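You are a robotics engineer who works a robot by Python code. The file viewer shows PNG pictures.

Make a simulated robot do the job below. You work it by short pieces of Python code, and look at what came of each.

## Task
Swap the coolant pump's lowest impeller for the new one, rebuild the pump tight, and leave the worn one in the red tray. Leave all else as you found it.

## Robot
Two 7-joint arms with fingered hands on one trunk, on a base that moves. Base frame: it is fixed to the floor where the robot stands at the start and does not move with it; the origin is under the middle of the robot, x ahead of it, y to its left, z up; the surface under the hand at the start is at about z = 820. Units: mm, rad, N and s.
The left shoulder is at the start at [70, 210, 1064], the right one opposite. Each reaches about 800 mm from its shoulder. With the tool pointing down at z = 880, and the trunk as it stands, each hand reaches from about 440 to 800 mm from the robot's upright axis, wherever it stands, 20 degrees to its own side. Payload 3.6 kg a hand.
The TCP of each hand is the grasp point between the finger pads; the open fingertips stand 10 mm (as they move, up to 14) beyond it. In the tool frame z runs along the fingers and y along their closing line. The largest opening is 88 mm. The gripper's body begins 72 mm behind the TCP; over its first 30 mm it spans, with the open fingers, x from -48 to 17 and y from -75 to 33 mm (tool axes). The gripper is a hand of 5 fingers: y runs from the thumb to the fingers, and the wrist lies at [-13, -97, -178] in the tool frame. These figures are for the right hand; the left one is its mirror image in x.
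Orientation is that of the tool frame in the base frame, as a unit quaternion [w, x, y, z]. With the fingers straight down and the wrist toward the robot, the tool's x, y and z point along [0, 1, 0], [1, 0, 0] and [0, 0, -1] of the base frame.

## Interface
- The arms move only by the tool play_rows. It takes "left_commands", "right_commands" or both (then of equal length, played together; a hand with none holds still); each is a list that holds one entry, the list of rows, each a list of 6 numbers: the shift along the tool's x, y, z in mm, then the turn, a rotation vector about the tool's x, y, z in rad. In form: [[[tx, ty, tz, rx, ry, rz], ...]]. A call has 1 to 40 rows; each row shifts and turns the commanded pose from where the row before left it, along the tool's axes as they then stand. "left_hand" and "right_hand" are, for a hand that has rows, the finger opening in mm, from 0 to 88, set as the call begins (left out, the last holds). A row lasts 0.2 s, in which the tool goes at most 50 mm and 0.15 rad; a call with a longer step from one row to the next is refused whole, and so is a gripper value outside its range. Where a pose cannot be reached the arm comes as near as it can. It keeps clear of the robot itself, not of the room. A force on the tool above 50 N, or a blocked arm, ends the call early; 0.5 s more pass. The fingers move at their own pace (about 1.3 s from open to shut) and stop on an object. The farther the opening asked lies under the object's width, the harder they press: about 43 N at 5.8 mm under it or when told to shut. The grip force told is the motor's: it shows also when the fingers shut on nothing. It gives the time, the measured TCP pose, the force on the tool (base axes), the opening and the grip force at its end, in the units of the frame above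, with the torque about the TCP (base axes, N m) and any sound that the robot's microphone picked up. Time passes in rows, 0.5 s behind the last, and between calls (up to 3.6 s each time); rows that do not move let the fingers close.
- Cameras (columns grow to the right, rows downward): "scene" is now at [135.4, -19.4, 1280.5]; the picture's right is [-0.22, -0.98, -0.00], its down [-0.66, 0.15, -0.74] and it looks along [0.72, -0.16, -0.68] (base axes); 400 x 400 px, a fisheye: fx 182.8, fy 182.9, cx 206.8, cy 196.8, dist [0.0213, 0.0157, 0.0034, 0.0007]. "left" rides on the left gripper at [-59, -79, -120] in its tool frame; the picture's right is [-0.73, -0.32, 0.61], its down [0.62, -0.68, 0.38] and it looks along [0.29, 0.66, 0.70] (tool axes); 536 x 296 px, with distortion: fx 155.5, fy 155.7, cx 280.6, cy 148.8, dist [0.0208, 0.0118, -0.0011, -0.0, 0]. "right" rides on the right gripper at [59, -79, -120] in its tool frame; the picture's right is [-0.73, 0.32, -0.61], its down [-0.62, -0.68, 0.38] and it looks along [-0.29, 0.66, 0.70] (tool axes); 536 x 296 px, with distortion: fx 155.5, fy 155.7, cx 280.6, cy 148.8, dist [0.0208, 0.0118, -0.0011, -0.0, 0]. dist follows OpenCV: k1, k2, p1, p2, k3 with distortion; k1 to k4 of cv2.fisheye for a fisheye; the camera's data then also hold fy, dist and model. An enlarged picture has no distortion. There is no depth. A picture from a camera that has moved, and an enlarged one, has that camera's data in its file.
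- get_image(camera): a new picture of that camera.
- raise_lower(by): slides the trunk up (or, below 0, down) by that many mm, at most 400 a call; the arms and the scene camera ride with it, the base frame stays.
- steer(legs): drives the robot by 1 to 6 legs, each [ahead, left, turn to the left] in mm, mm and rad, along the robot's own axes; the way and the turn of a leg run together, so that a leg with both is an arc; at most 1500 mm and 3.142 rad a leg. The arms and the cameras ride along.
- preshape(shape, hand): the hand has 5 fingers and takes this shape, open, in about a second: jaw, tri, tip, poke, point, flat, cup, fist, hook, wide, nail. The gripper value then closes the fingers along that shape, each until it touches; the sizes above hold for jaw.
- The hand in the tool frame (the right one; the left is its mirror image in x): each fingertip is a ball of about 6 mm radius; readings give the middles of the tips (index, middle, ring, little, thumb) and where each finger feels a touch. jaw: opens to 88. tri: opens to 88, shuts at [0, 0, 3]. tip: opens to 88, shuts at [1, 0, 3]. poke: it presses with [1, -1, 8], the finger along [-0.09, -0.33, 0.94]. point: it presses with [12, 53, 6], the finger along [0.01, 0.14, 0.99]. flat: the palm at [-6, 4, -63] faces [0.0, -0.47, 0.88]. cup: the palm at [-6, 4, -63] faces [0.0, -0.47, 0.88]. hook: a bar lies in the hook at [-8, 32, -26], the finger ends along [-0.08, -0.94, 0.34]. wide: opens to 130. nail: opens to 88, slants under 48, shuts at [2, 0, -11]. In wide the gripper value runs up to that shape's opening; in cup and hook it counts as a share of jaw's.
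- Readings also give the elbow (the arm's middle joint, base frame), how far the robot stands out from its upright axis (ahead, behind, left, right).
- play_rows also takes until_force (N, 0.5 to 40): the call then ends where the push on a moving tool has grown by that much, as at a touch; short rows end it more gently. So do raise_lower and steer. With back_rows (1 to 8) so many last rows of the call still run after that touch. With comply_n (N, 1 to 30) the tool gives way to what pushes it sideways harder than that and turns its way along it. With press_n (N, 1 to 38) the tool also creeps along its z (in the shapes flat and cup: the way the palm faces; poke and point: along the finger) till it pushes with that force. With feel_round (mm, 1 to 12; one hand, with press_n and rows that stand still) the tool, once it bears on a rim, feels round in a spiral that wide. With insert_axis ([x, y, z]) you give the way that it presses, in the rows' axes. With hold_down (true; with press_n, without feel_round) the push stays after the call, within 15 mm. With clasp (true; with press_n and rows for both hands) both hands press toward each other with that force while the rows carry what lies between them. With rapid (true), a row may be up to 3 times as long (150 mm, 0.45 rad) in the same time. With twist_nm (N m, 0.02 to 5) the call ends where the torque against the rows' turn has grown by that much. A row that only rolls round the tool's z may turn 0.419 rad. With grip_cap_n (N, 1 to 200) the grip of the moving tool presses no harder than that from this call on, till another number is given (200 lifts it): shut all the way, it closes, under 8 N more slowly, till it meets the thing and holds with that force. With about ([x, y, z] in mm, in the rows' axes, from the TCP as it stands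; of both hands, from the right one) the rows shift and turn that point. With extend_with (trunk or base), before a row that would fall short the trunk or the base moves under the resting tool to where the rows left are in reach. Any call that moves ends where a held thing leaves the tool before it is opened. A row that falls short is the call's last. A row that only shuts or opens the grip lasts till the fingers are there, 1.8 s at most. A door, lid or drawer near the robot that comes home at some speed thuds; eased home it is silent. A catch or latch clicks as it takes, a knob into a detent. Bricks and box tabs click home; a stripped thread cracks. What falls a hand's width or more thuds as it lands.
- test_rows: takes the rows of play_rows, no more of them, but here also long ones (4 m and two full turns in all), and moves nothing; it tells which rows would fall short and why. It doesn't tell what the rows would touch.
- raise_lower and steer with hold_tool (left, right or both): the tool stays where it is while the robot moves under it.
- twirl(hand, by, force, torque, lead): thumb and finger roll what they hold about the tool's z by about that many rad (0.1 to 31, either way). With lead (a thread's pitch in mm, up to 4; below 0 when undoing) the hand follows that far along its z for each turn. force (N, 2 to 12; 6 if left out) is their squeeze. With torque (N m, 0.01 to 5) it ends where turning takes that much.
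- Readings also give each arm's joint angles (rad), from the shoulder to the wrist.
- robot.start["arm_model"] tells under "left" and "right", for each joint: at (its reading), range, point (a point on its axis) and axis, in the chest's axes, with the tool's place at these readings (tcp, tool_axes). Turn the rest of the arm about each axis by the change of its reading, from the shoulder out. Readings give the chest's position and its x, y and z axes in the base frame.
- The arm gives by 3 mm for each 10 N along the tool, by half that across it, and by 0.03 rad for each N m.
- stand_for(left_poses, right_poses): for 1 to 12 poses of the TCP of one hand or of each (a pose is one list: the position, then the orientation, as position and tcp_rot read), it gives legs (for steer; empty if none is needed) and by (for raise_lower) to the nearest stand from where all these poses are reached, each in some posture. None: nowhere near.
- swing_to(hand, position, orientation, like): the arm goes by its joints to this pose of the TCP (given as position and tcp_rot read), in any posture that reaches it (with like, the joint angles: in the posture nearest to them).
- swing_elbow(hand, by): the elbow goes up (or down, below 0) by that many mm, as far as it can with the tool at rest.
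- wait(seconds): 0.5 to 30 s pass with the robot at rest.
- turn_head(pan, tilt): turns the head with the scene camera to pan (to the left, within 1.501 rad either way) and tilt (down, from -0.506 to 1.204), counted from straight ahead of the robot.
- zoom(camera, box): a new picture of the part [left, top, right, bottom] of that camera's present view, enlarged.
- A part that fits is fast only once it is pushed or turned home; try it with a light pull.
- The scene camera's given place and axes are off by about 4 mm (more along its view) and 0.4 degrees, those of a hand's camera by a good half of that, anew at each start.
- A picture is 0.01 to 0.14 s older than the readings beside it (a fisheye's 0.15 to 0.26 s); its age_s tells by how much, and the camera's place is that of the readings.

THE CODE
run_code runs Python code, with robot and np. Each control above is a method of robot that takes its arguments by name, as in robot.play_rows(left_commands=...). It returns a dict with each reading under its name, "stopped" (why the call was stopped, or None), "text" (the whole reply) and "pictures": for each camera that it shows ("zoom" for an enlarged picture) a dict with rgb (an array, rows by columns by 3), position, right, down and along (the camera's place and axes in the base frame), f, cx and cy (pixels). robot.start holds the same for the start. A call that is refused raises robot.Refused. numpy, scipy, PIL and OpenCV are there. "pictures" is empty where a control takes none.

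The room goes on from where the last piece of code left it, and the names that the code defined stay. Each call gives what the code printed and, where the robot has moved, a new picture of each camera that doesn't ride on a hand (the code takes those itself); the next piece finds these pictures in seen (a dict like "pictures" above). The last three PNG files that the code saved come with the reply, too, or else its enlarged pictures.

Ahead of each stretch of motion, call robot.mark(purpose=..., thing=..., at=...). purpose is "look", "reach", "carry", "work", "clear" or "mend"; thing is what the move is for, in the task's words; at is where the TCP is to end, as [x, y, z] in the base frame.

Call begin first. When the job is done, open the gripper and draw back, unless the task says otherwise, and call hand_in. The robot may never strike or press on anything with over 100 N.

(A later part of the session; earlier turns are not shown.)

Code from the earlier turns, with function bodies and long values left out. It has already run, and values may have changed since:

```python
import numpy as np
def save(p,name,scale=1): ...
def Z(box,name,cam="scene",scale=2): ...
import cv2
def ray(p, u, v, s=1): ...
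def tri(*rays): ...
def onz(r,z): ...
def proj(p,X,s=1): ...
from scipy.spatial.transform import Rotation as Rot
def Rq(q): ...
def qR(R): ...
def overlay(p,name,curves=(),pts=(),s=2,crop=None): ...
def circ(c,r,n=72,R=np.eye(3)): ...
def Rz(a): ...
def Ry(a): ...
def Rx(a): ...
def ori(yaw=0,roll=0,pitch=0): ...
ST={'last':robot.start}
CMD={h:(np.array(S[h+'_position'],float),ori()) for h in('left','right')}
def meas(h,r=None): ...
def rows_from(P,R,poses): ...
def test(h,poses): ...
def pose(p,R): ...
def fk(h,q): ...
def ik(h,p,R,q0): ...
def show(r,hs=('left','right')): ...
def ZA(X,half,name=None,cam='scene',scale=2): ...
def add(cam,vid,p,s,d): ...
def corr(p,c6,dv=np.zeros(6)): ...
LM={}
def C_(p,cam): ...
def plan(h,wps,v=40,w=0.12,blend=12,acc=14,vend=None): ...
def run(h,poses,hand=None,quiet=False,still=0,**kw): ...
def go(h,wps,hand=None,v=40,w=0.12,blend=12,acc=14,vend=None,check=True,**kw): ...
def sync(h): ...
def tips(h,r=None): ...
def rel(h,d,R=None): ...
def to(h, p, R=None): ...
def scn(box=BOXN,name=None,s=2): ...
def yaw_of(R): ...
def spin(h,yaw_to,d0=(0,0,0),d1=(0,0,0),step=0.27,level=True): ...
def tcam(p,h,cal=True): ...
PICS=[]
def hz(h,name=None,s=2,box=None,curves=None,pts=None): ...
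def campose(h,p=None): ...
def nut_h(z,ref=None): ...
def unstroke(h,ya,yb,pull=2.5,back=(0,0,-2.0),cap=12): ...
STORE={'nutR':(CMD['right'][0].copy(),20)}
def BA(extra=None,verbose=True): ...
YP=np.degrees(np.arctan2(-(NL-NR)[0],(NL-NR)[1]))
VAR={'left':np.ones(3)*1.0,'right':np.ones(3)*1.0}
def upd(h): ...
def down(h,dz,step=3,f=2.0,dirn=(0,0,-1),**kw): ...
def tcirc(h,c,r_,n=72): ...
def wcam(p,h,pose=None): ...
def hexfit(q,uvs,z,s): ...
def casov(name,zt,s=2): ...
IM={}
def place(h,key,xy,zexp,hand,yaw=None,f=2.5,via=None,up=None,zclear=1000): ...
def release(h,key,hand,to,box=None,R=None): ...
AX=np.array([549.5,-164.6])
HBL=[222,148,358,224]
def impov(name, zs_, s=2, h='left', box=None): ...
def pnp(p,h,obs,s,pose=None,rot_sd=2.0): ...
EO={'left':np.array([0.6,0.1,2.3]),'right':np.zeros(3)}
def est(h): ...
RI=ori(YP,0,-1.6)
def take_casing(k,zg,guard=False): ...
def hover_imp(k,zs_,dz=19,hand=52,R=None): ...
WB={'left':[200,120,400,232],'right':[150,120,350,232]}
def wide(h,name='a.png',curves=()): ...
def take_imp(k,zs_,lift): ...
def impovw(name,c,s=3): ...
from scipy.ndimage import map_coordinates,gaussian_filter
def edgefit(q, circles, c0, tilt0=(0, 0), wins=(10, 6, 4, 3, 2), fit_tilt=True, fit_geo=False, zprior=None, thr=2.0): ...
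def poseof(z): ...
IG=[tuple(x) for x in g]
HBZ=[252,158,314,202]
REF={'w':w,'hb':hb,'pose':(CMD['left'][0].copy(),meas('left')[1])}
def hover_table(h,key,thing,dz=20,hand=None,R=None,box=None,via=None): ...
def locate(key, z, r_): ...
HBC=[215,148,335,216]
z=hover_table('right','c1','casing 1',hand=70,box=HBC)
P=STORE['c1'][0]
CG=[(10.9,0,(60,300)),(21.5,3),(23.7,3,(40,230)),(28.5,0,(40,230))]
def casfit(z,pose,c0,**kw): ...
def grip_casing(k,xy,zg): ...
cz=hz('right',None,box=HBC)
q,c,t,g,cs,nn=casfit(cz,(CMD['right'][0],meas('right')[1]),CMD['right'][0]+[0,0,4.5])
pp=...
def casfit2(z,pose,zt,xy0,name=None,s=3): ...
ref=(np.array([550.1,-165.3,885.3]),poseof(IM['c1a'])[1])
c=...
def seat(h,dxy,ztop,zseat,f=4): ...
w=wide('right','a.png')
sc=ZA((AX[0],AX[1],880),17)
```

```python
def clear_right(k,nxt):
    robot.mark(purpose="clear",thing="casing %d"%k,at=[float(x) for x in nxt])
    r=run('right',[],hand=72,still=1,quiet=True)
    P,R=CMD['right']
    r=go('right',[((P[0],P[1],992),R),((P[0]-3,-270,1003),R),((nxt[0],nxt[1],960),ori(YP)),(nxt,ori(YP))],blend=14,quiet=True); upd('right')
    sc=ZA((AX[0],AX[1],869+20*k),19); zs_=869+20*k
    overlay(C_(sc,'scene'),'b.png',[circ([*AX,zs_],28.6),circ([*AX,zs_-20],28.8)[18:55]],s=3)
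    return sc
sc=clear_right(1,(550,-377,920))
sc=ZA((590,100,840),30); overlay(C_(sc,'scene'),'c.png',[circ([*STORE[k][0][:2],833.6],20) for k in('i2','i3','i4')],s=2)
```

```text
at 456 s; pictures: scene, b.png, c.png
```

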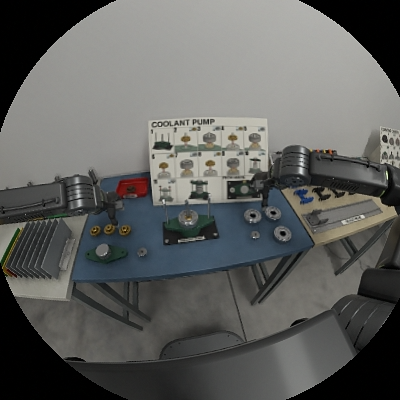

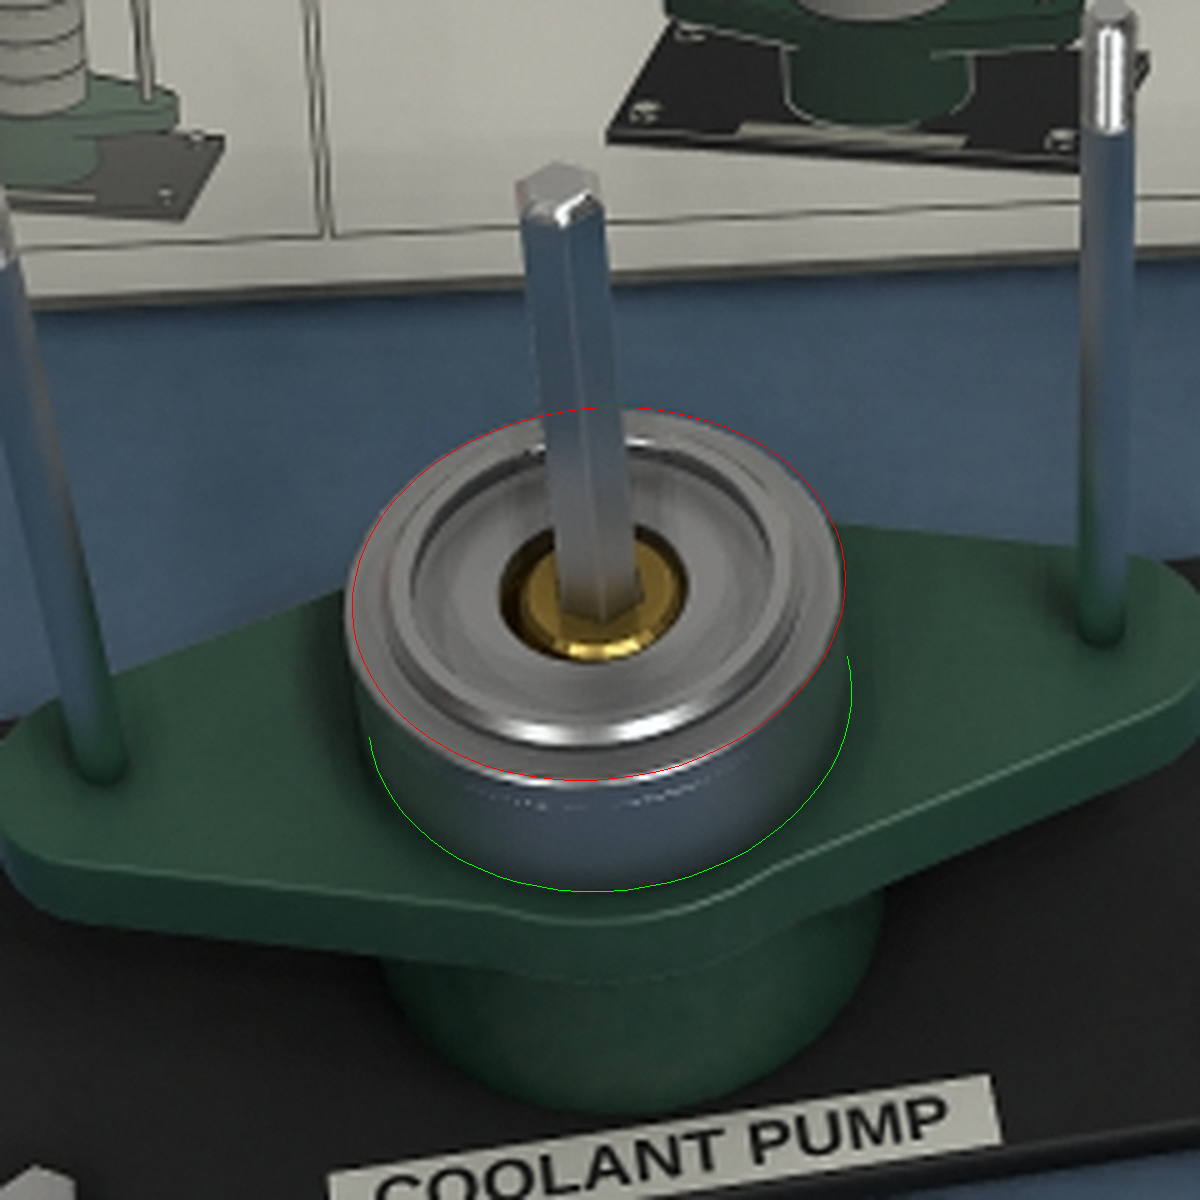

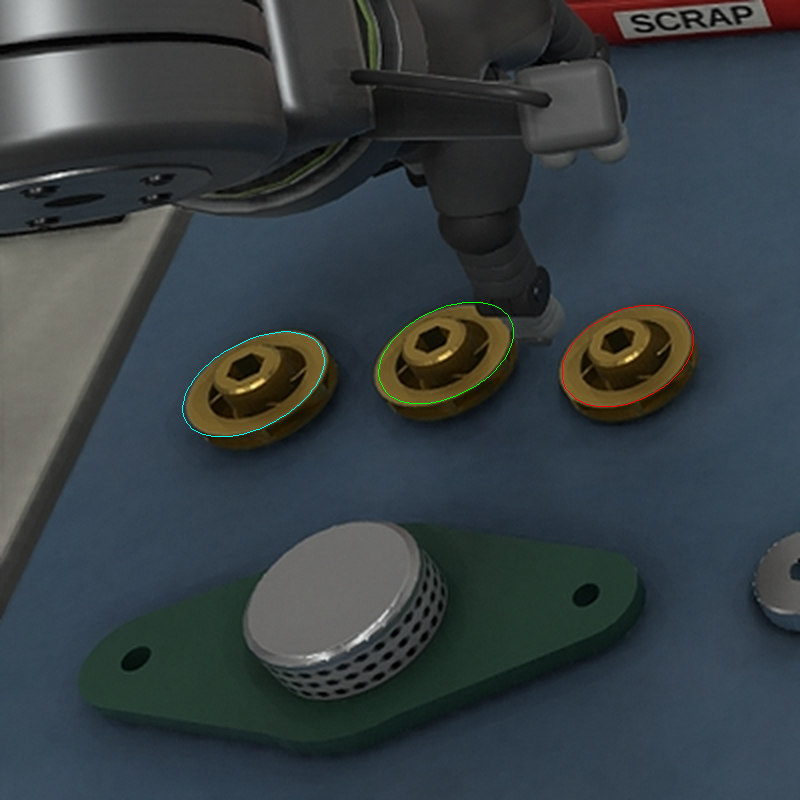

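```python
fw=REF['w']['f']
cands=[(i,c[0]) for i,(h,z,rr,c) in enumerate(PICS) if h=='left' and abs(z['f']-fw)<1 and abs(c[0][2]-973.3)<0.3]; print(cands)
LIB={'left':(PICS[cands[0][0]][1],{'tipR':(1098,184),'boltBR':(1316,318),'labTR':(1410,719),'labBR':(1452,775),'boltFR':(1592,616)})}
def up3(p): return cv2.resize(cv2.cvtColor(np.asarray(p['rgb']).astype(np.uint8),cv2.COLOR_RGB2GRAY),None,fx=3,fy=3,interpolation=cv2.INTER_CUBIC)
def autopnp(h,lib=None,half=26,sr=32):
    ref,picks=lib or LIB[h]; w=hz(h,None,box=WB[h]); A=up3(ref); B=up3(w); pose=(CMD[h][0],meas(h)[1]); q=wcam(w,h,pose); obs={}
    pad=80; A=cv2.copyMakeBorder(A,pad,pad,pad,pad,cv2.BORDER_REPLICATE); B=cv2.copyMakeBorder(B,pad,pad,pad,pad,cv2.BORDER_REPLICATE)
    for k,(u,v) in picks.items():
        pu,pv=np.round(proj(q,LM[k],3)).astype(int)
        if not(15<pu<1595 and 15<pv<868): continue
        t=A[v+pad-half:v+pad+half+1,u+pad-half:u+pad+half+1]; S_=B[pv+pad-half-sr:pv+pad+half+sr+1,pu+pad-half-sr:pu+pad+half+sr+1]
        m=cv2.matchTemplate(S_,t,cv2.TM_CCOEFF_NORMED); _,mx,_,loc=cv2.minMaxLoc(m)
        if mx>0.85: obs[k]=(pu-sr+loc[0],pv-sr+loc[1])
    print(obs); return pnp(w,h,obs,3,pose),w
def hexang(q,c,t):
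    # direction of the bore's hexagon from a rectified view of the hub's top
    R=Rot.from_rotvec(np.radians([t[0],t[1],0])).as_matrix(); o=c+R@np.array([0,0,IG[2][1]])
    img=gaussian_filter(np.asarray(q['rgb'],float),(0.8,0.8,0)); best=[]
    for a in np.arange(-30,30,0.5):
        sc=0
        k=np.radians(a+30+60*np.arange(6)); n=np.stack([np.cos(k),np.sin(k),0*k],1); tg=np.stack([-np.sin(k),np.cos(k),0*k],1)
        s=np.linspace(-2.5,2.5,21); Pp=o+(n[:,None]*4.72+tg[:,None]*s[None,:,None])@R.T
        g=0
        a_=proj(q,Pp+0.15*n[:,None]); b_=proj(q,Pp-0.15*n[:,None])
        d=np.stack([map_coordinates(img[...,ch],[a_[...,1],a_[...,0]],order=1)-map_coordinates(img[...,ch],[b_[...,1],b_[...,0]],order=1) for ch in range(3)],-1)
        best.append((np.linalg.norm(d,axis=-1).mean(),a))
    return max(best)[1]
def fetch_imp(k):
    key='i%d'%k
    z=hover_table('left',key,'impeller %d'%k,hand=54,R=RI,box=HBL)
    q=wcam(z,'left',(CMD['left'][0],meas('left')[1])); P=STORE[key][0]
    c,t,g,cs,nn=edgefit(q,IG,[P[0],P[1],833.8],fit_tilt=False,wins=(10,6,4,3,2)); print('on table',c,nn,'hex',hexang(q,c,t)); overlay(q,'a.png',cs,s=2)
    assert np.linalg.norm(c-[P[0],P[1],833.8])<3.5 and min(nn)>100
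    r=go('left',[((c[0],c[1],c[2]-1.5),None)],v=10,acc=6,quiet=True)
    r=run('left',[],hand=0,still=2,grip_cap_n=10,quiet=True); print(r['left_mean force'],r.get('left_touch'),r['left_grip_width'])
    tt=r['left_touch']; assert all(tt[i] is not None and tt[i][2]<6 for i in(0,1,4)) and r['left_grip_width']>29
    robot.mark(purpose="carry",thing="impeller %d"%k,at=[AX[0],AX[1],860+20*k])
    P=CMD['left'][0]
    r=go('left',[((P[0],P[1],900),None),((570,-30,998),None),((AX[0],AX[1]+8,998),RI),((AX[0],AX[1],990),RI),((AX[0],AX[1],971.5),RI)],blend=14,quiet=True,vend=9); upd('left')
def gauge_imp():
    pp,w=autopnp('left')
    hb=hz('left',None,box=HBZ); q=wcam(hb,'left',pp)
    c,t,g,cs,nn=edgefit(q,IG,pp[0]+[0,0,1.5],wins=(14,8,5,3,2)); a=hexang(q,c,t)
    R=Rot.from_rotvec(np.radians([t[0],t[1],0])).as_matrix(); bot=c-11*R[:,2]
    overlay(q,'b.png',cs+[circ(c+R[:,2]*IG[2][1],5.45,6,R@Rz(a))],s=2)
    print('shroud',c,'tilt',t,'hex',a,'bottom',bot,nn); return pp,c,t,a,bot
fetch_imp(2)
pp,c,t,a,bot=gauge_imp()
```

```text
[(66, array([ 549.96, -165.15,  973.3 ]))]
on table [576.25  41.24 844.91] [120, 73, 150] hex 0.5
Traceback (most recent call last):
  File "code93", line 48, in <module>
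    fetch_imp(2)
    ~~~~~~~~~^^^
  File "code93", line 34, in fetch_imp
    assert np.linalg.norm(c-[P[0],P[1],833.8])<3.5 and min(nn)>100
           ^^^^^^^^^^^^^^^^^^^^^^^^^^^^^^^^^^^^^^^^^^^^^^^^^^^^^^^
AssertionError
at 457 s; pictures: scene, a.png
```

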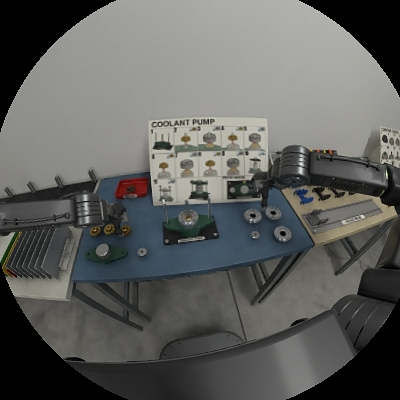

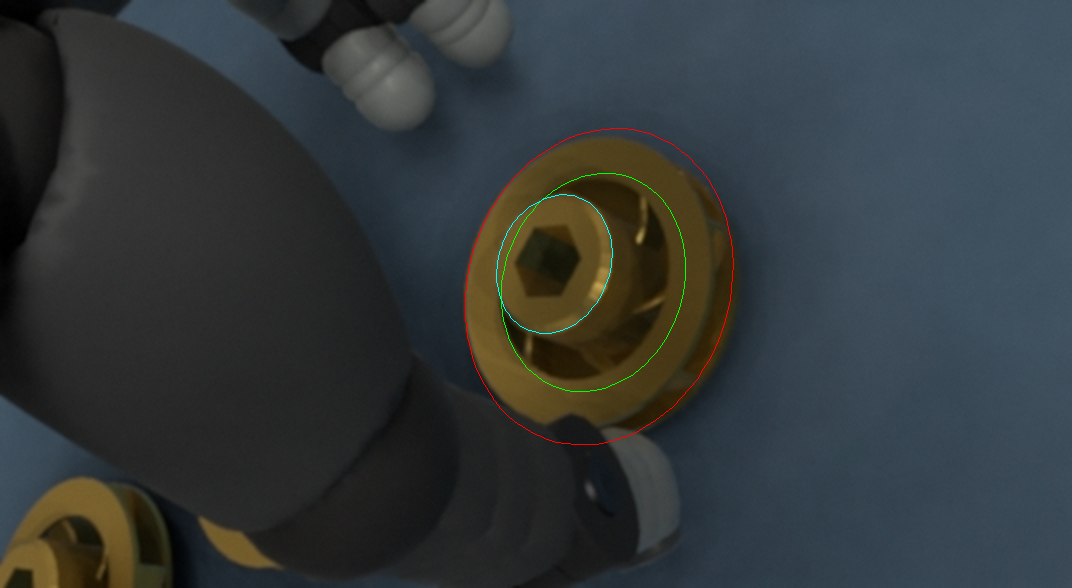

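```python
import inspect
z=hz('left',None,box=HBL)
q=wcam(z,'left',(CMD['left'][0],meas('left')[1])); P=STORE['i2'][0]
def impgrid(q,c0,rng=4,zr=(0,),step=0.25):
    img=gaussian_filter(np.asarray(q['rgb'],float),(1,1,0)); gy,gx=np.gradient(img,axis=(0,1)); G=np.sqrt((gx**2+gy**2).sum(-1)); G=np.minimum(G,10)
    t=np.linspace(0,2*np.pi,80,endpoint=False)
    base=np.concatenate([np.stack([r_*np.cos(t),r_*np.sin(t),dz+0*t],1) for r_,dz in IG])
    d=np.arange(-rng,rng+0.01,step); D=np.array([[a,b,c] for a in d for b in d for c in zr])
    uv=proj(q,(np.array(c0)+D)[:,None]+base[None]); sc=map_coordinates(G,[uv[...,1],uv[...,0]],order=1,mode='nearest').mean(1)
    i=sc.argmax(); return np.array(c0)+D[i],sc[i]
c0,s_=impgrid(q,[P[0],P[1],833.8],zr=(-1.5,-0.75,0,0.75,1.5)); print(c0,s_)
c,t,g,cs,nn=edgefit(q,IG,c0,fit_tilt=False,wins=(3,2,1.5),zprior=(833.8,0.3)); print(c,nn,hexang(q,c,t)); overlay(q,'a.png',cs,s=2)
p=robot.get_image(camera='scene')['pictures']['scene']; save(p,'b.png',2)
```

```text
[583.44  46.24 835.3 ] 7.6152941722144964
[583.28  46.13 835.49] [144, 139, 144] -4.5
at 457 s; pictures: a.png, b.png
```

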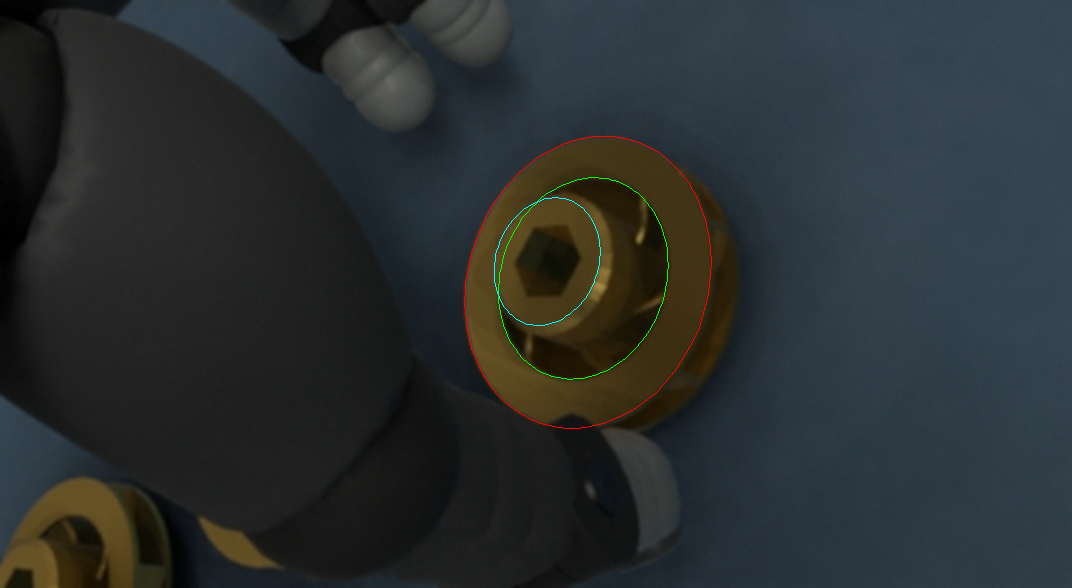

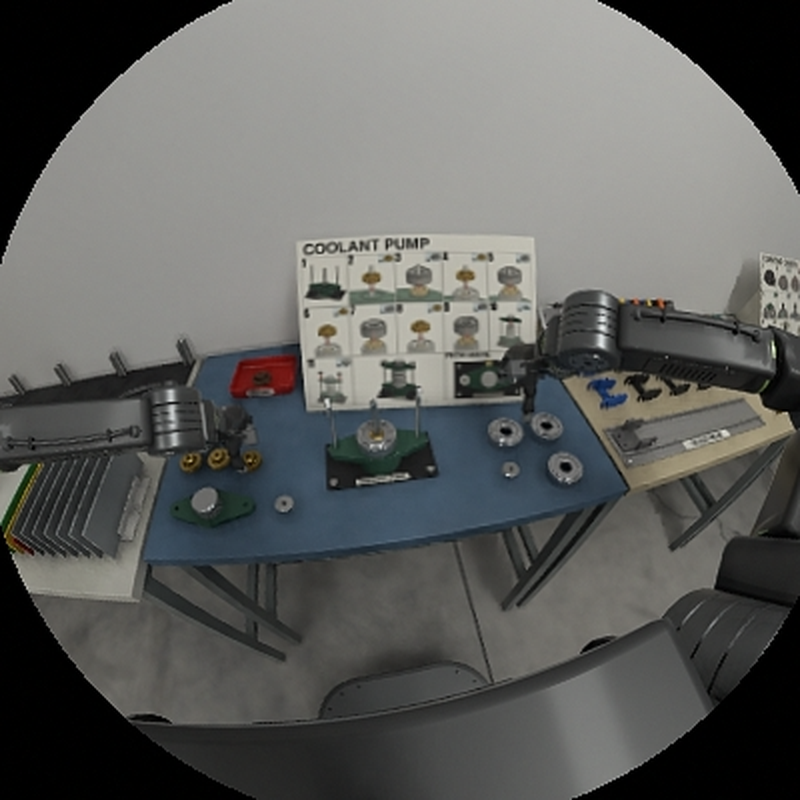

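```python
print(est('left'))
def grip_imp(k,c):
    r=go('left',[((c[0],c[1],c[2]),None)],v=10,acc=6,quiet=True)
    r=run('left',[],hand=0,still=2,grip_cap_n=10,quiet=True); print(r['left_mean force'],r.get('left_touch'),r['left_grip_width'])
    tt=r['left_touch']; assert all(tt[i] is not None and tt[i][2]<6 for i in(0,1,4)) and r['left_grip_width']>29
    robot.mark(purpose="carry",thing="impeller %d"%k,at=[AX[0],AX[1],860+20*k])
    P=CMD['left'][0]
    r=go('left',[((P[0],P[1],900),None),((570,-30,998),None),((AX[0],AX[1]+8,998),RI),((AX[0],AX[1],990),RI),((AX[0],AX[1],971.5),RI)],blend=14,quiet=True,vend=9); upd('left')
    return r
def gauge_imp():
    pp,w=autopnp('left')
    hb=hz('left',None,box=HBZ); q=wcam(hb,'left',pp)
    c0,s_=impgrid(q,pp[0]+[0,0,1],rng=3,zr=(-3,-2,-1,0,1,2,3),step=0.4)
    c,t,g,cs,nn=edgefit(q,IG,c0,wins=(8,5,3,2)); a=hexang(q,c,t)
    R=Rot.from_rotvec(np.radians([t[0],t[1],0])).as_matrix(); bot=c-11*R[:,2]
    overlay(q,'b.png',cs+[circ(c+R[:,2]*IG[2][1],5.45,6,R@Rz(a))],s=2)
    print('shroud',c,'tilt',t,'hex',a,'bottom',bot,nn); return pp,c,t,a,bot
robot.mark(purpose="reach",thing="impeller 2",at=[583.2,46.0,833.3])
r=grip_imp(2,(583.2,46.0,833.3))
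print(CMD['left'][0], r['left_force'], r['left_touch'])
w=wide('left','a.png')
G2=gauge_imp()
```

```text
[582.04  45.32 854.94]
[0.0, 0.03, 0.43] [[-6.4, 16.1, 2.8], [5.1, 17.1, 2.7], None, None, [1.8, -21.5, 3.4]] 31.3
[ 549.72 -164.71  971.03] [-0.6, -0.3, -1.0] [[-5.7, 16.7, 3.4], [6.5, 17.2, 2.2], None, None, [1.1, -20.8, 2.6]]
{'shaft': (770, 501), 'tipL': (382, 713), 'tipR': (1100, 159), 'boltBR': (1321, 310), 'labTR': (1415, 709), 'labBR': (1457, 764), 'boltFR': (1597, 605)}
{'tipR': (np.int64(1091), np.int64(150)), 'boltBR': (np.int64(1312), np.int64(299)), 'labTR': (np.int64(1408), np.int64(701)), 'labBR': (np.int64(1450), np.int64(757))}
pnp [ 549.81 -164.93  968.56] rot [-1.89  1.68 -0.08] sd [0.41 0.16 0.7 ] res [-0.89 -0.01  1.18  1.09  0.12 -0.17  0.28 -0.73]
shroud [ 548.42 -164.    971.01] tilt [0.5  0.23] hex -5.0 bottom [ 548.38 -163.9   960.01] [97, 118, 146]
at 463 s; pictures: scene, a.png, b.png
```

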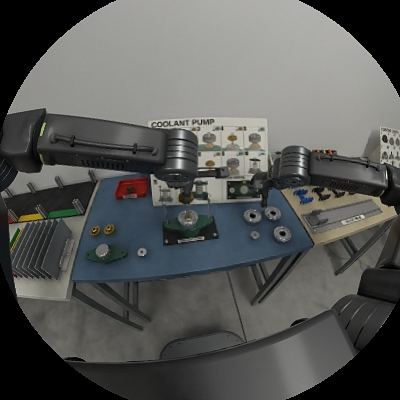

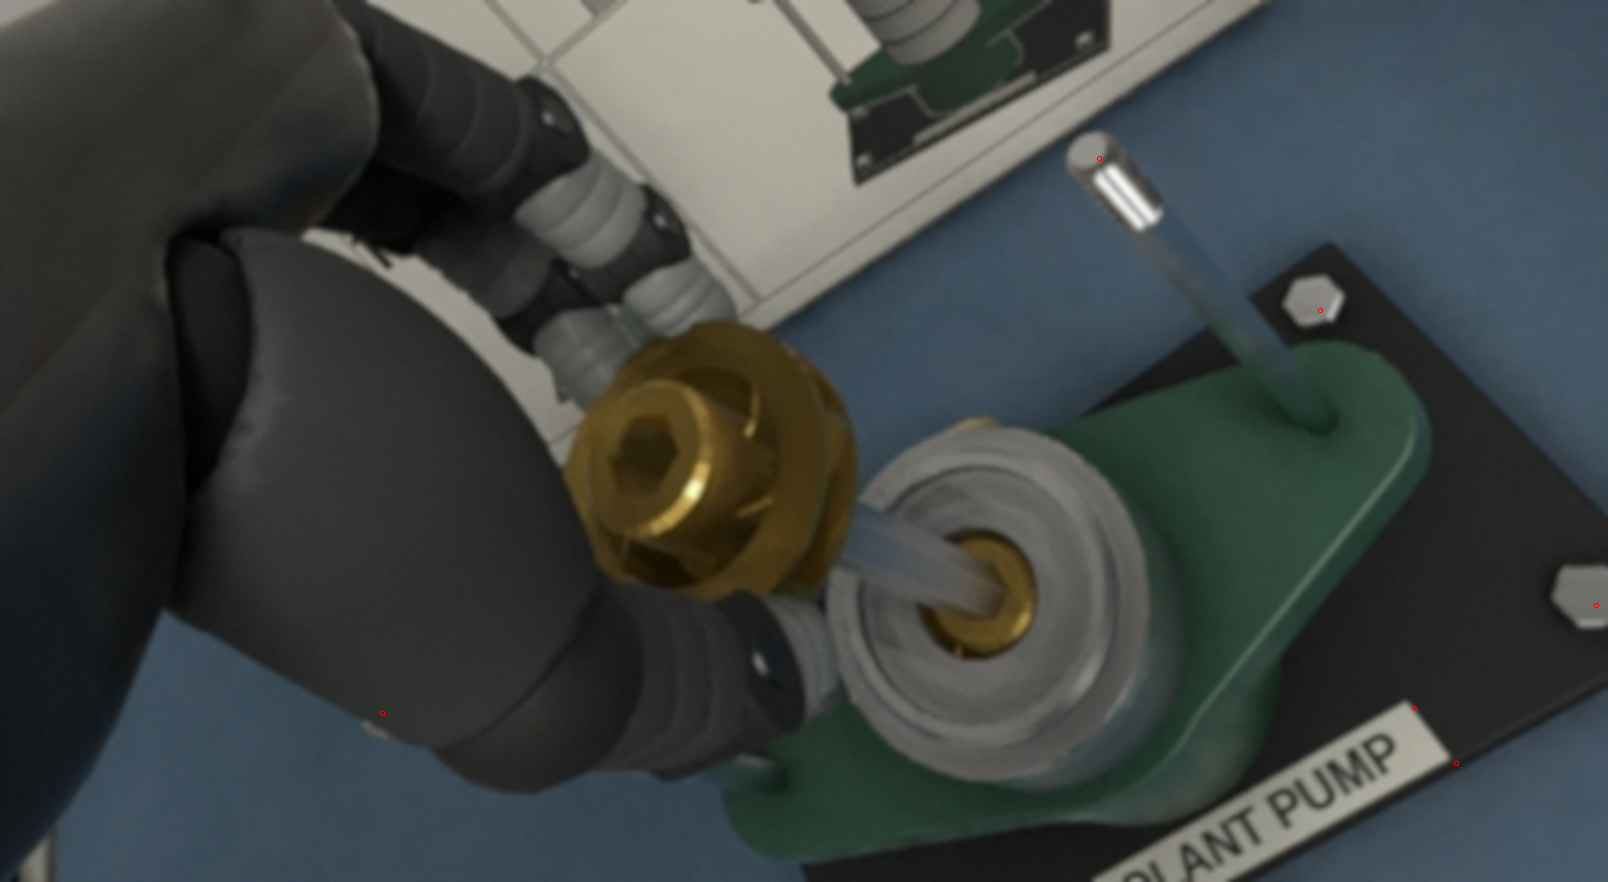

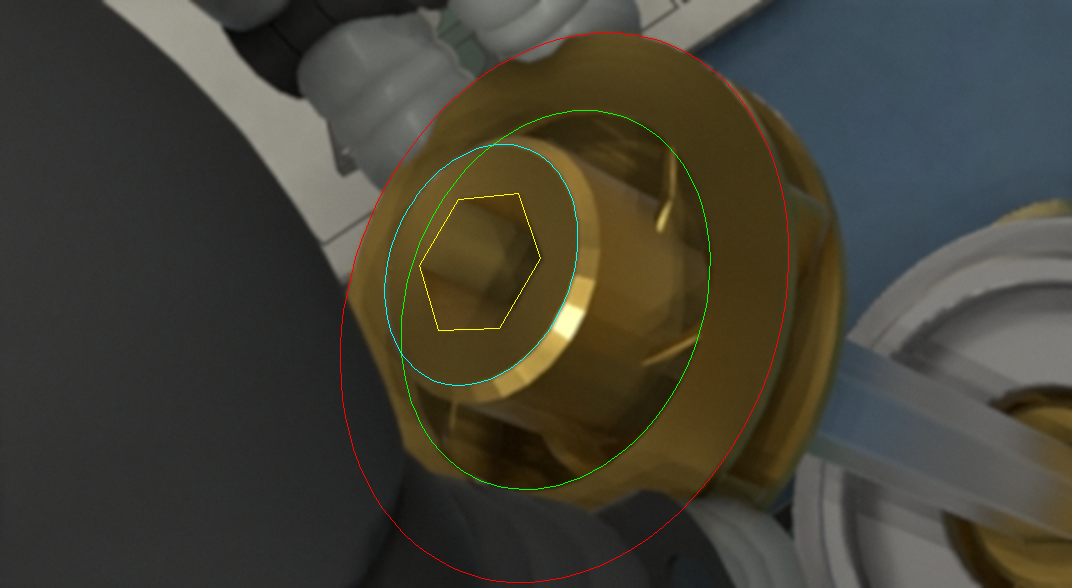

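```python
def insert_imp(k,G,tgt=(549.67,-164.62)):
    pp,c,t,a,bot=G; P,R=CMD['left']
    R2=Rz(-2.3-a)@R; off=bot-pp[0]; off2=Rz(-2.3-a)@off
    d=np.array(tgt)-(pp[0]+off2)[:2]; T=P+np.r_[d,0]
    gap=bot[2]-954.8
    zs=[P[2]-1,P[2]-gap+2.5]+list(P[2]-gap+1.5-1.5*np.arange(9))
    poses=[(np.array([T[0],T[1],z]),R2) for z in zs]
    ST['ins']=(T,R2,P[2]-c[2])   # CMD z minus shroud z
    r=run('left',poses,until_force=3)
    if r['stopped']: CMD['left']=(np.array([T[0],T[1],est('left')[2]]),R2); VAR['left'][2]=0.7
    print('d',d,CMD['left'][0],'shroud z',CMD['left'][0][2]-ST['ins'][2]); return r
r=insert_imp(2,G2)
hz('left','a.png',box=HBL)
```

```text
t 465.8 stopped: stopped in row 10 (left hand): the force on the tool changed by as much as was asked; the commanded pose now lies on the row's line, as far along as the tool got
left [ 551.3 -166.1  959.8] dev [0. 0. 0.] rot [0. 0. 0.] F [0.7, -0.5, -0.5] T [-0.01, -0.02, 0.02] w 30.0 gf 9.8
  | left_fingertips: [[-6.9, 20.5, 3.5], [7.4, 21.4, 3.6], [21.2, -4.2, -55.0], [31.1, -4.5, -58.6], [1.2, -25.4, 3.4]]
  | left_touch: [[-6.3, 16.7, 3.9], [6.7, 16.9, 2.5], -, -, [2.5, -20.9, 2.6]]
  | left joints allow a turn about the tool's z of: [2.443, -0.873]
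  | stopped in row 10 (left hand): the force on the tool changed by as much as was asked; the commanded pose now lies on the row's line, as far along as the tool got
d [ 1.34 -0.65] [ 551.05 -165.36  961.68] shroud z 961.6543365758118
at 466 s; pictures: scene, a.png
```

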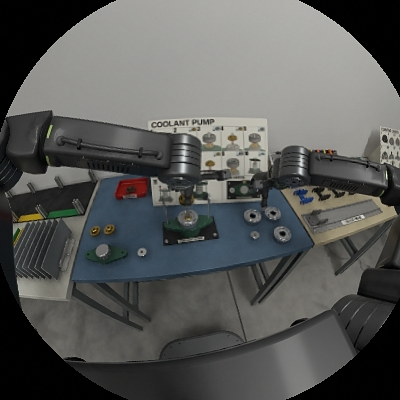

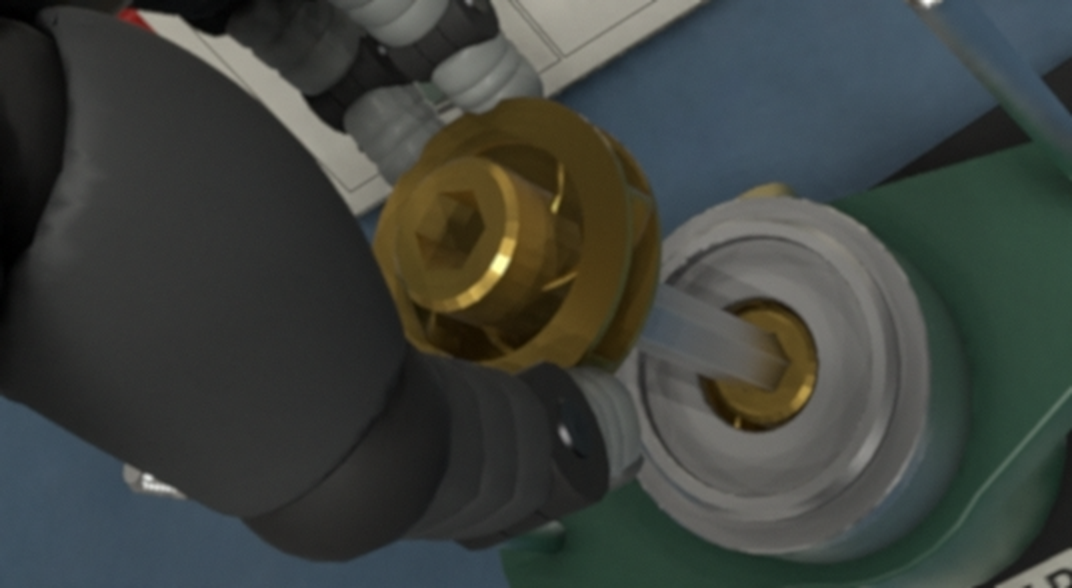

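```python
G2b=gauge_imp()
```

```text
{'tipR': (np.int64(1076), np.int64(144)), 'boltBR': (np.int64(1321), np.int64(297)), 'labTR': (np.int64(1398), np.int64(716)), 'labBR': (np.int64(1440), np.int64(775))}
pnp [ 550.95 -165.52  960.71] rot [-0.45  1.54  0.32] sd [0.39 0.15 0.66] res [-0.46 -0.33  0.28  1.43  0.55 -0.2  -0.03 -0.49]
shroud [ 549.41 -164.61  963.42] tilt [0.52 0.41] hex -3.0 bottom [ 549.33 -164.52  952.42] [95, 122, 141]
at 466 s; pictures: b.png
```

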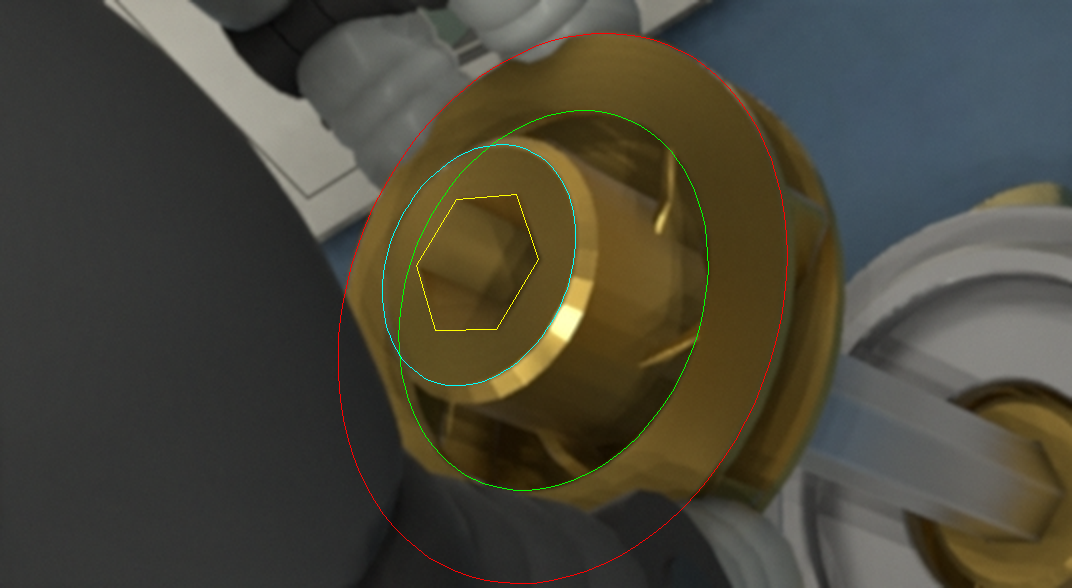

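```python
robot.mark(purpose="work",thing="impeller 2",at=[549.7,-164.6,950])
P,R=CMD['left']
r=run('left',[(P,Rz(a)@R) for a in (0,-2,-4,-6,-3,0,3,6,3,0)],hand=0,press_n=3,grip_cap_n=11)
Pm=est('left'); print(Pm); CMD['left']=(np.array([P[0],P[1],Pm[2]]),R); VAR['left'][2]=0.7
G2c=gauge_imp()
```

```text
t 468.3 stopped: None
left [ 549.7 -166.7  948.3] dev [0. 0. 0.] rot [0. 0. 0.] F [-0.5, -0.4, -0.2] T [-0.03, 0.02, 0.01] w 29.9 gf 11.0
  | left_fingertips: [[-6.9, 20.5, 3.5], [7.7, 19.8, 4.1], [21.2, -4.2, -55.0], [31.1, -4.5, -58.6], [1.2, -25.4, 3.4]]
  | left_touch: [[-6.7, 15.5, 3.6], [6.7, 17.3, 2.8], -, -, [0.9, -21.8, 2.9]]
  | left joints allow a turn about the tool's z of: [2.443, -0.873]
[ 550.8  -166.07  950.08]
{'boltBR': (np.int64(1309), np.int64(280)), 'labTR': (np.int64(1384), np.int64(712)), 'labBR': (np.int64(1428), np.int64(773)), 'boltFR': (np.int64(1587), np.int64(611))}
pnp [ 551.09 -166.02  949.13] rot [0.09 0.16 0.25] sd [0.34 0.28 1.06] res [-0.2   0.69  0.28  0.11 -0.91  0.13  0.79 -0.78]
shroud [ 549.41 -165.13  951.67] tilt [ 0.84 -0.06] hex -3.0 bottom [ 549.43 -164.97  940.67] [95, 122, 148]
at 468 s; pictures: scene, b.png
```

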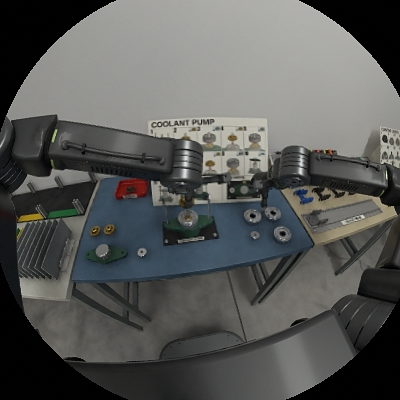

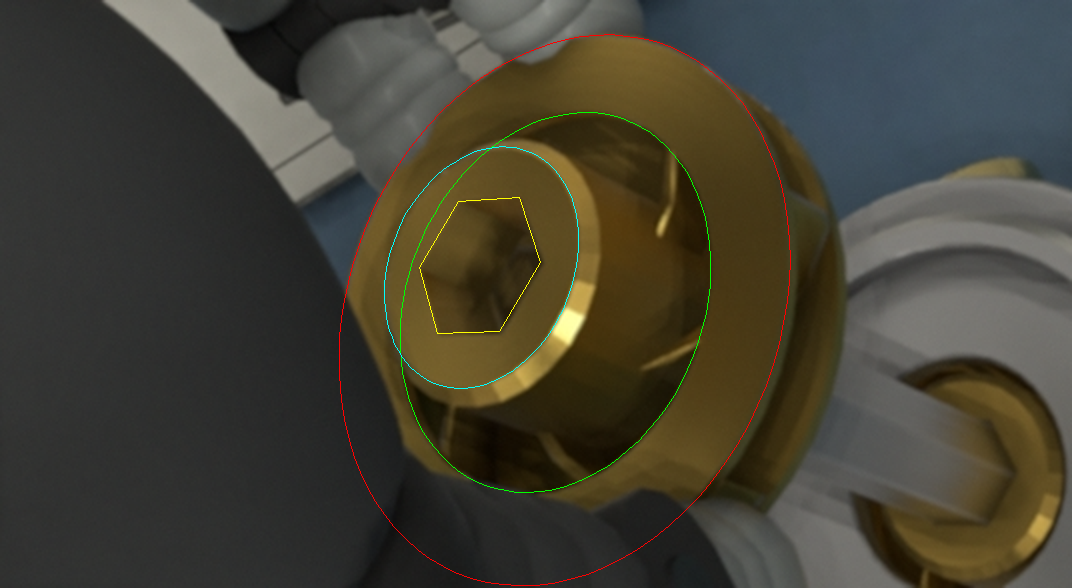

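```python
def slide_imp(k,G,dxy=(0,0),above=2.8):
    pp,c,t,a,bot=G; P,R=CMD['left']; zs_=860+20*k+above; dz=c[2]-zs_
    robot.mark(purpose="carry",thing="impeller %d"%k,at=[549.7,-164.6,zs_-2])
    n=int(np.ceil(dz/4.5)); T=P+np.r_[dxy,0]
    r=run('left',[(T-[0,0,dz*(i+1)/n],R) for i in range(n)],until_force=6)
    if r['stopped']: CMD['left']=(np.array([T[0],T[1],est('left')[2]]),R); VAR['left'][2]=0.7
    print(CMD['left'][0],est('left')); return r
r=slide_imp(2,G2c,(0,0.3))
hz('left','a.png',box=HBL)
```

```text
t 471.1 stopped: None
left [ 550.6 -166.4  900.1] dev [-0.45 -1.34 -1.12] rot [ 0.2  0.3 -0.1] F [2.7, 1.6, -0.2] T [0.01, 0.0, 0.0] w 31.6 gf 10.9
  | left_fingertips: [[-6.9, 19.8, 2.4], [6.1, 20.4, 3.8], [21.2, -4.2, -55.0], [31.1, -4.5, -58.6], [1.2, -25.4, 3.4]]
  | left_touch: [[-5.6, 17.1, 3.6], [5.2, 16.5, 2.1], -, -, [1.2, -21.2, 3.1]]
  | left joints allow a turn about the tool's z of: [2.443, -1.047]
[ 551.05 -165.06  901.22] [ 551.27 -165.42  901.9 ]
at 471 s; pictures: scene, a.png
```

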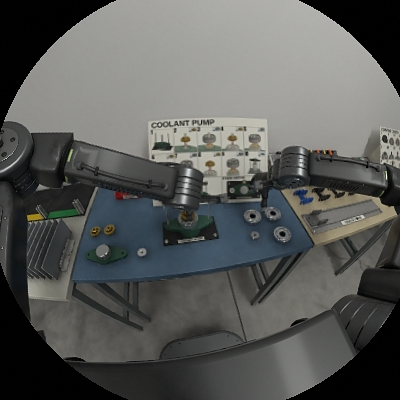

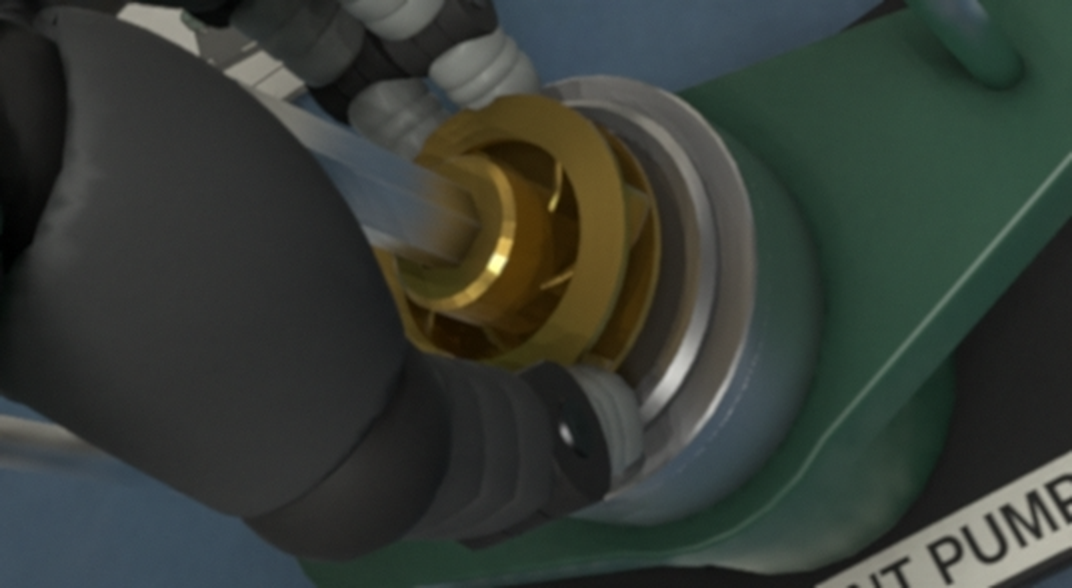

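```python
def clear_left(k,nxt,Rn=None,hand=54,hand2=None):
    robot.mark(purpose="clear",thing="impeller %d"%k,at=[float(x) for x in nxt])
    r=run('left',[],hand=hand,still=1,quiet=True)
    z=hz('left',None,box=HBL); pose=CMD['left']
    P,R=CMD['left']; Rn=RI if Rn is None else Rn
    r=go('left',[((P[0],P[1],992),R),((P[0]+8,-60,1003),R),((nxt[0],nxt[1],max(nxt[2]+50,930)),Rn),(nxt,Rn)],hand=hand2,blend=14,quiet=True); upd('left')
    zs_=860+20*k; sc=ZA((AX[0],AX[1],zs_),19)
    overlay(C_(sc,'scene'),'b.png',[circ([*AX,zs_],20),circ([*AX,zs_+8.3],8.5),circ([*AX,zs_-11],28.8)[18:55]],s=3)
    return z,pose,sc
P=STORE['i3'][0]
o=clear_left(2,(P[0],P[1]+1.0,854.2))
save(o[0],'a.png',2)
```

```text
at 477 s; pictures: scene, b.png, a.png
```

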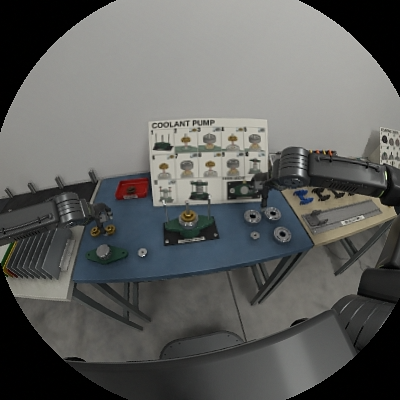

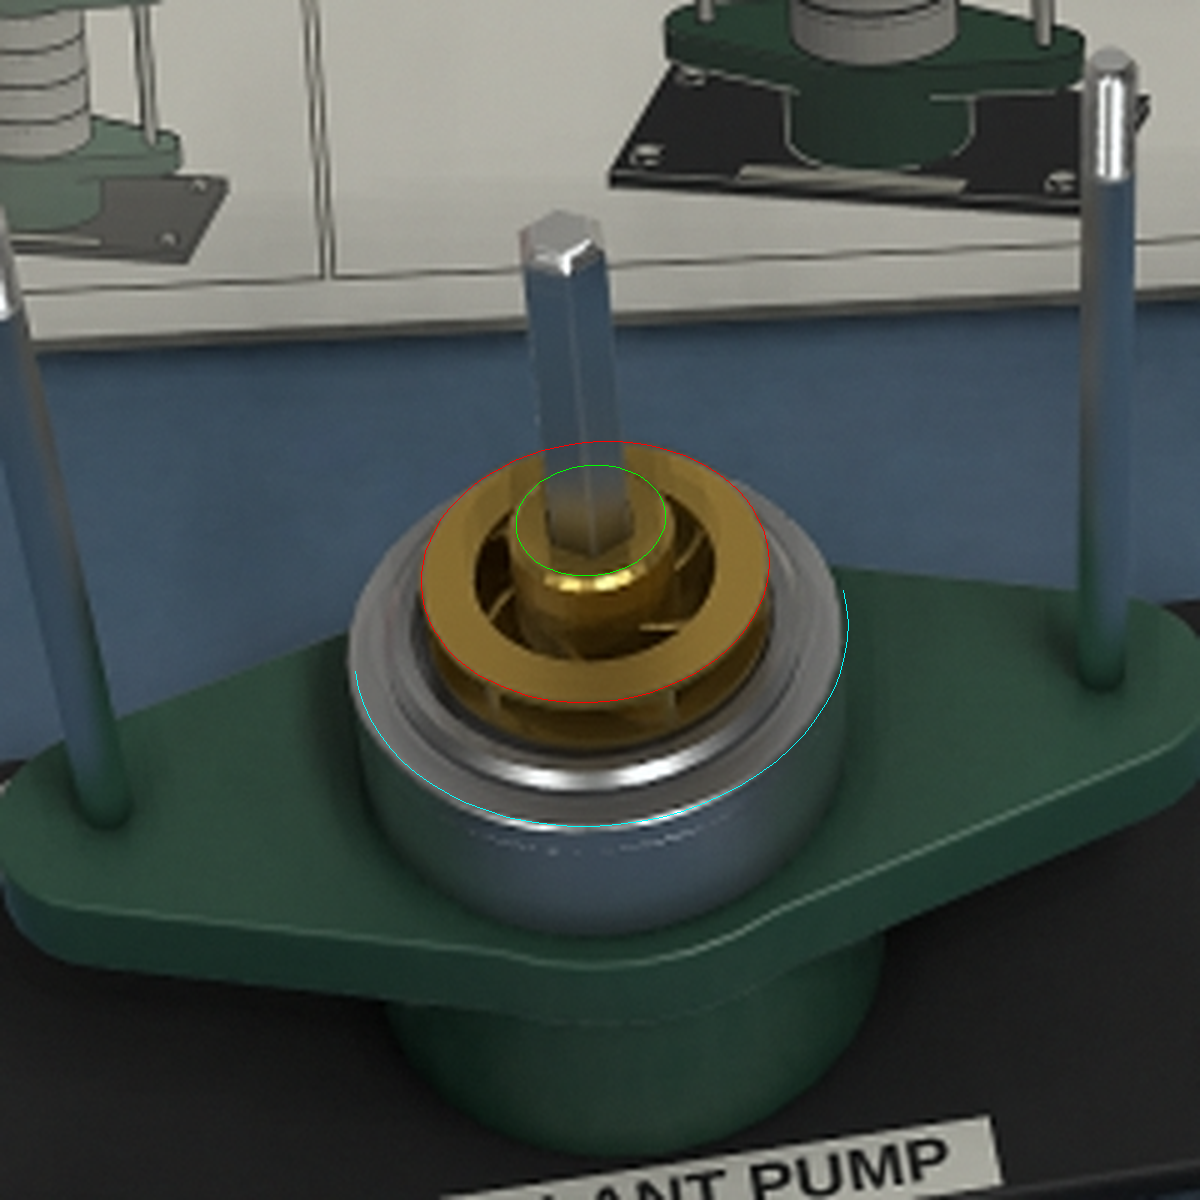

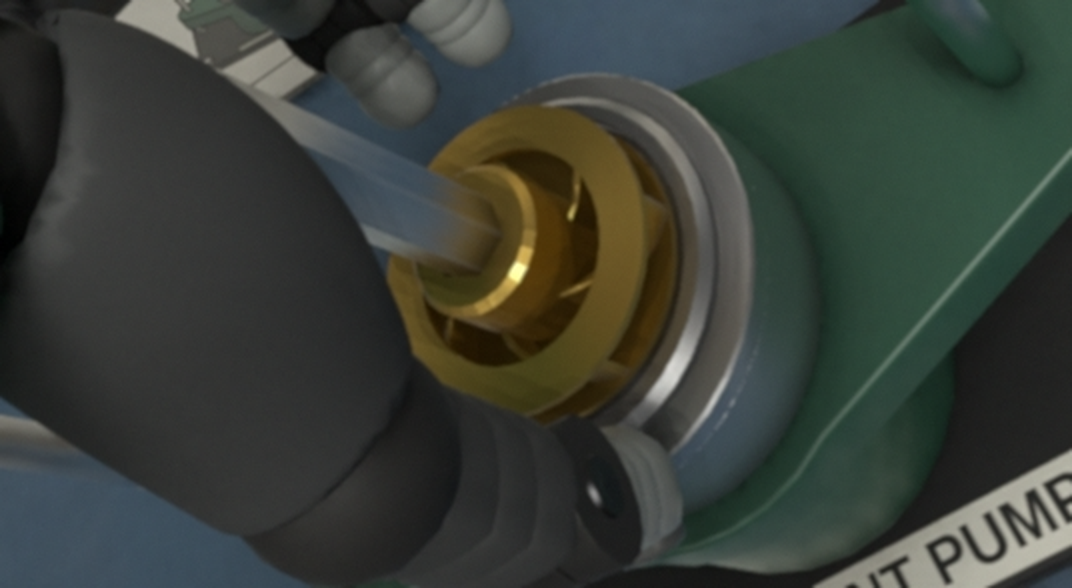

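```python
def hover_casing(k):
    P=STORE['c%d'%k][0]
    robot.mark(purpose="reach",thing="casing %d"%k,at=[float(P[0]),float(P[1]),837.6])
    r=go('right',[((P[0],P[1],858),ori(YP))],hand=70,quiet=True); upd('right')
    z=hz('right',None,box=HBC)
    c=casfit2(z,(CMD['right'][0],meas('right')[1]),842.4,P[:2],'a.png',s=2); print(c,P,CMD['right'][0],est('right')); return c
c=hover_casing(2)
```

```text
[ 548.73 -374.31  842.4 ] [ 550.45 -376.7   836.64] [ 550.57 -376.55  857.8 ] [ 550.94 -376.08  857.25]
at 478 s; pictures: scene, a.png
```

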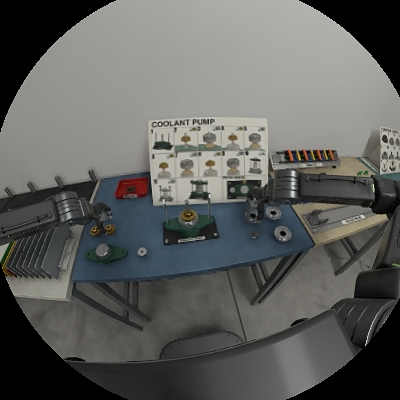

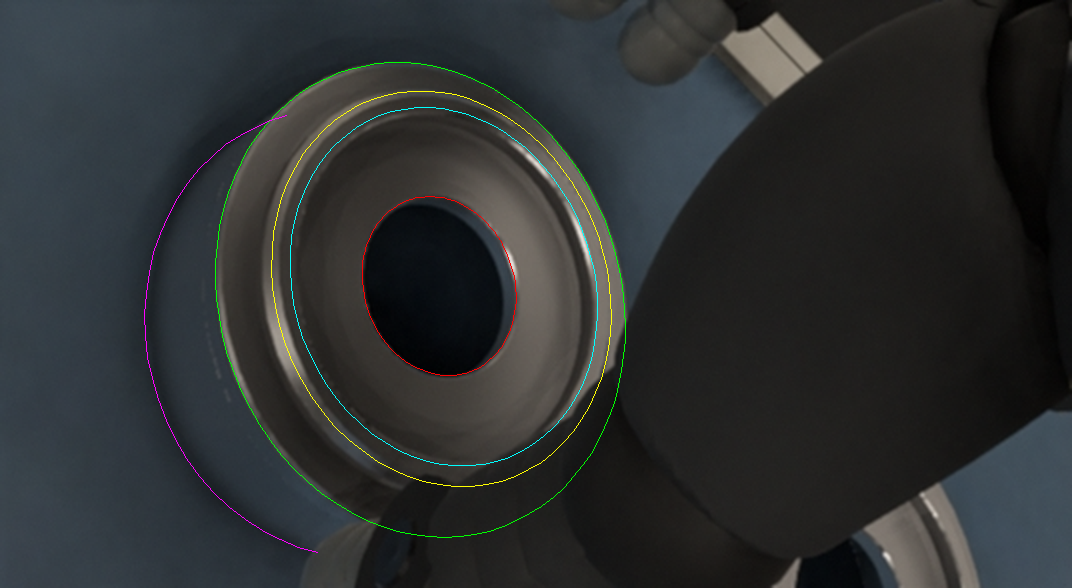

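```python
z=PICS[-1][1]; q=wcam(z,'right',(CMD['right'][0],meas('right')[1]))
for zp in (842.4,841,839.5,838):
    cc=casfit2(z,(CMD['right'][0],meas('right')[1]),zp,STORE['c2'][0][:2]); print(cc)
c3,t,g,cs,nn=edgefit(q,[(10.9,0,(60,260)),(28.7,-0.3,(-60,165))],c,fit_tilt=False,wins=(3,2,1.5)); print(c3,nn)
sc=ZA((550,-376,835),16); overlay(C_(sc,'scene'),'b.png',[circ([550.45,-376.7,842.4],28.7),circ([550.45,-376.7,842.4],10.9),circ([550.45,-376.7,822.4],29)[18:55]],s=2)
```

```text
[ 548.73 -374.31  842.4 ]
[ 549.34 -374.81  841.  ]
[ 550.15 -375.62  839.5 ]
[ 550.83 -376.05  838.  ]
[ 548.6  -374.23  842.7 ] [84, 93]
at 478 s; pictures: b.png
```

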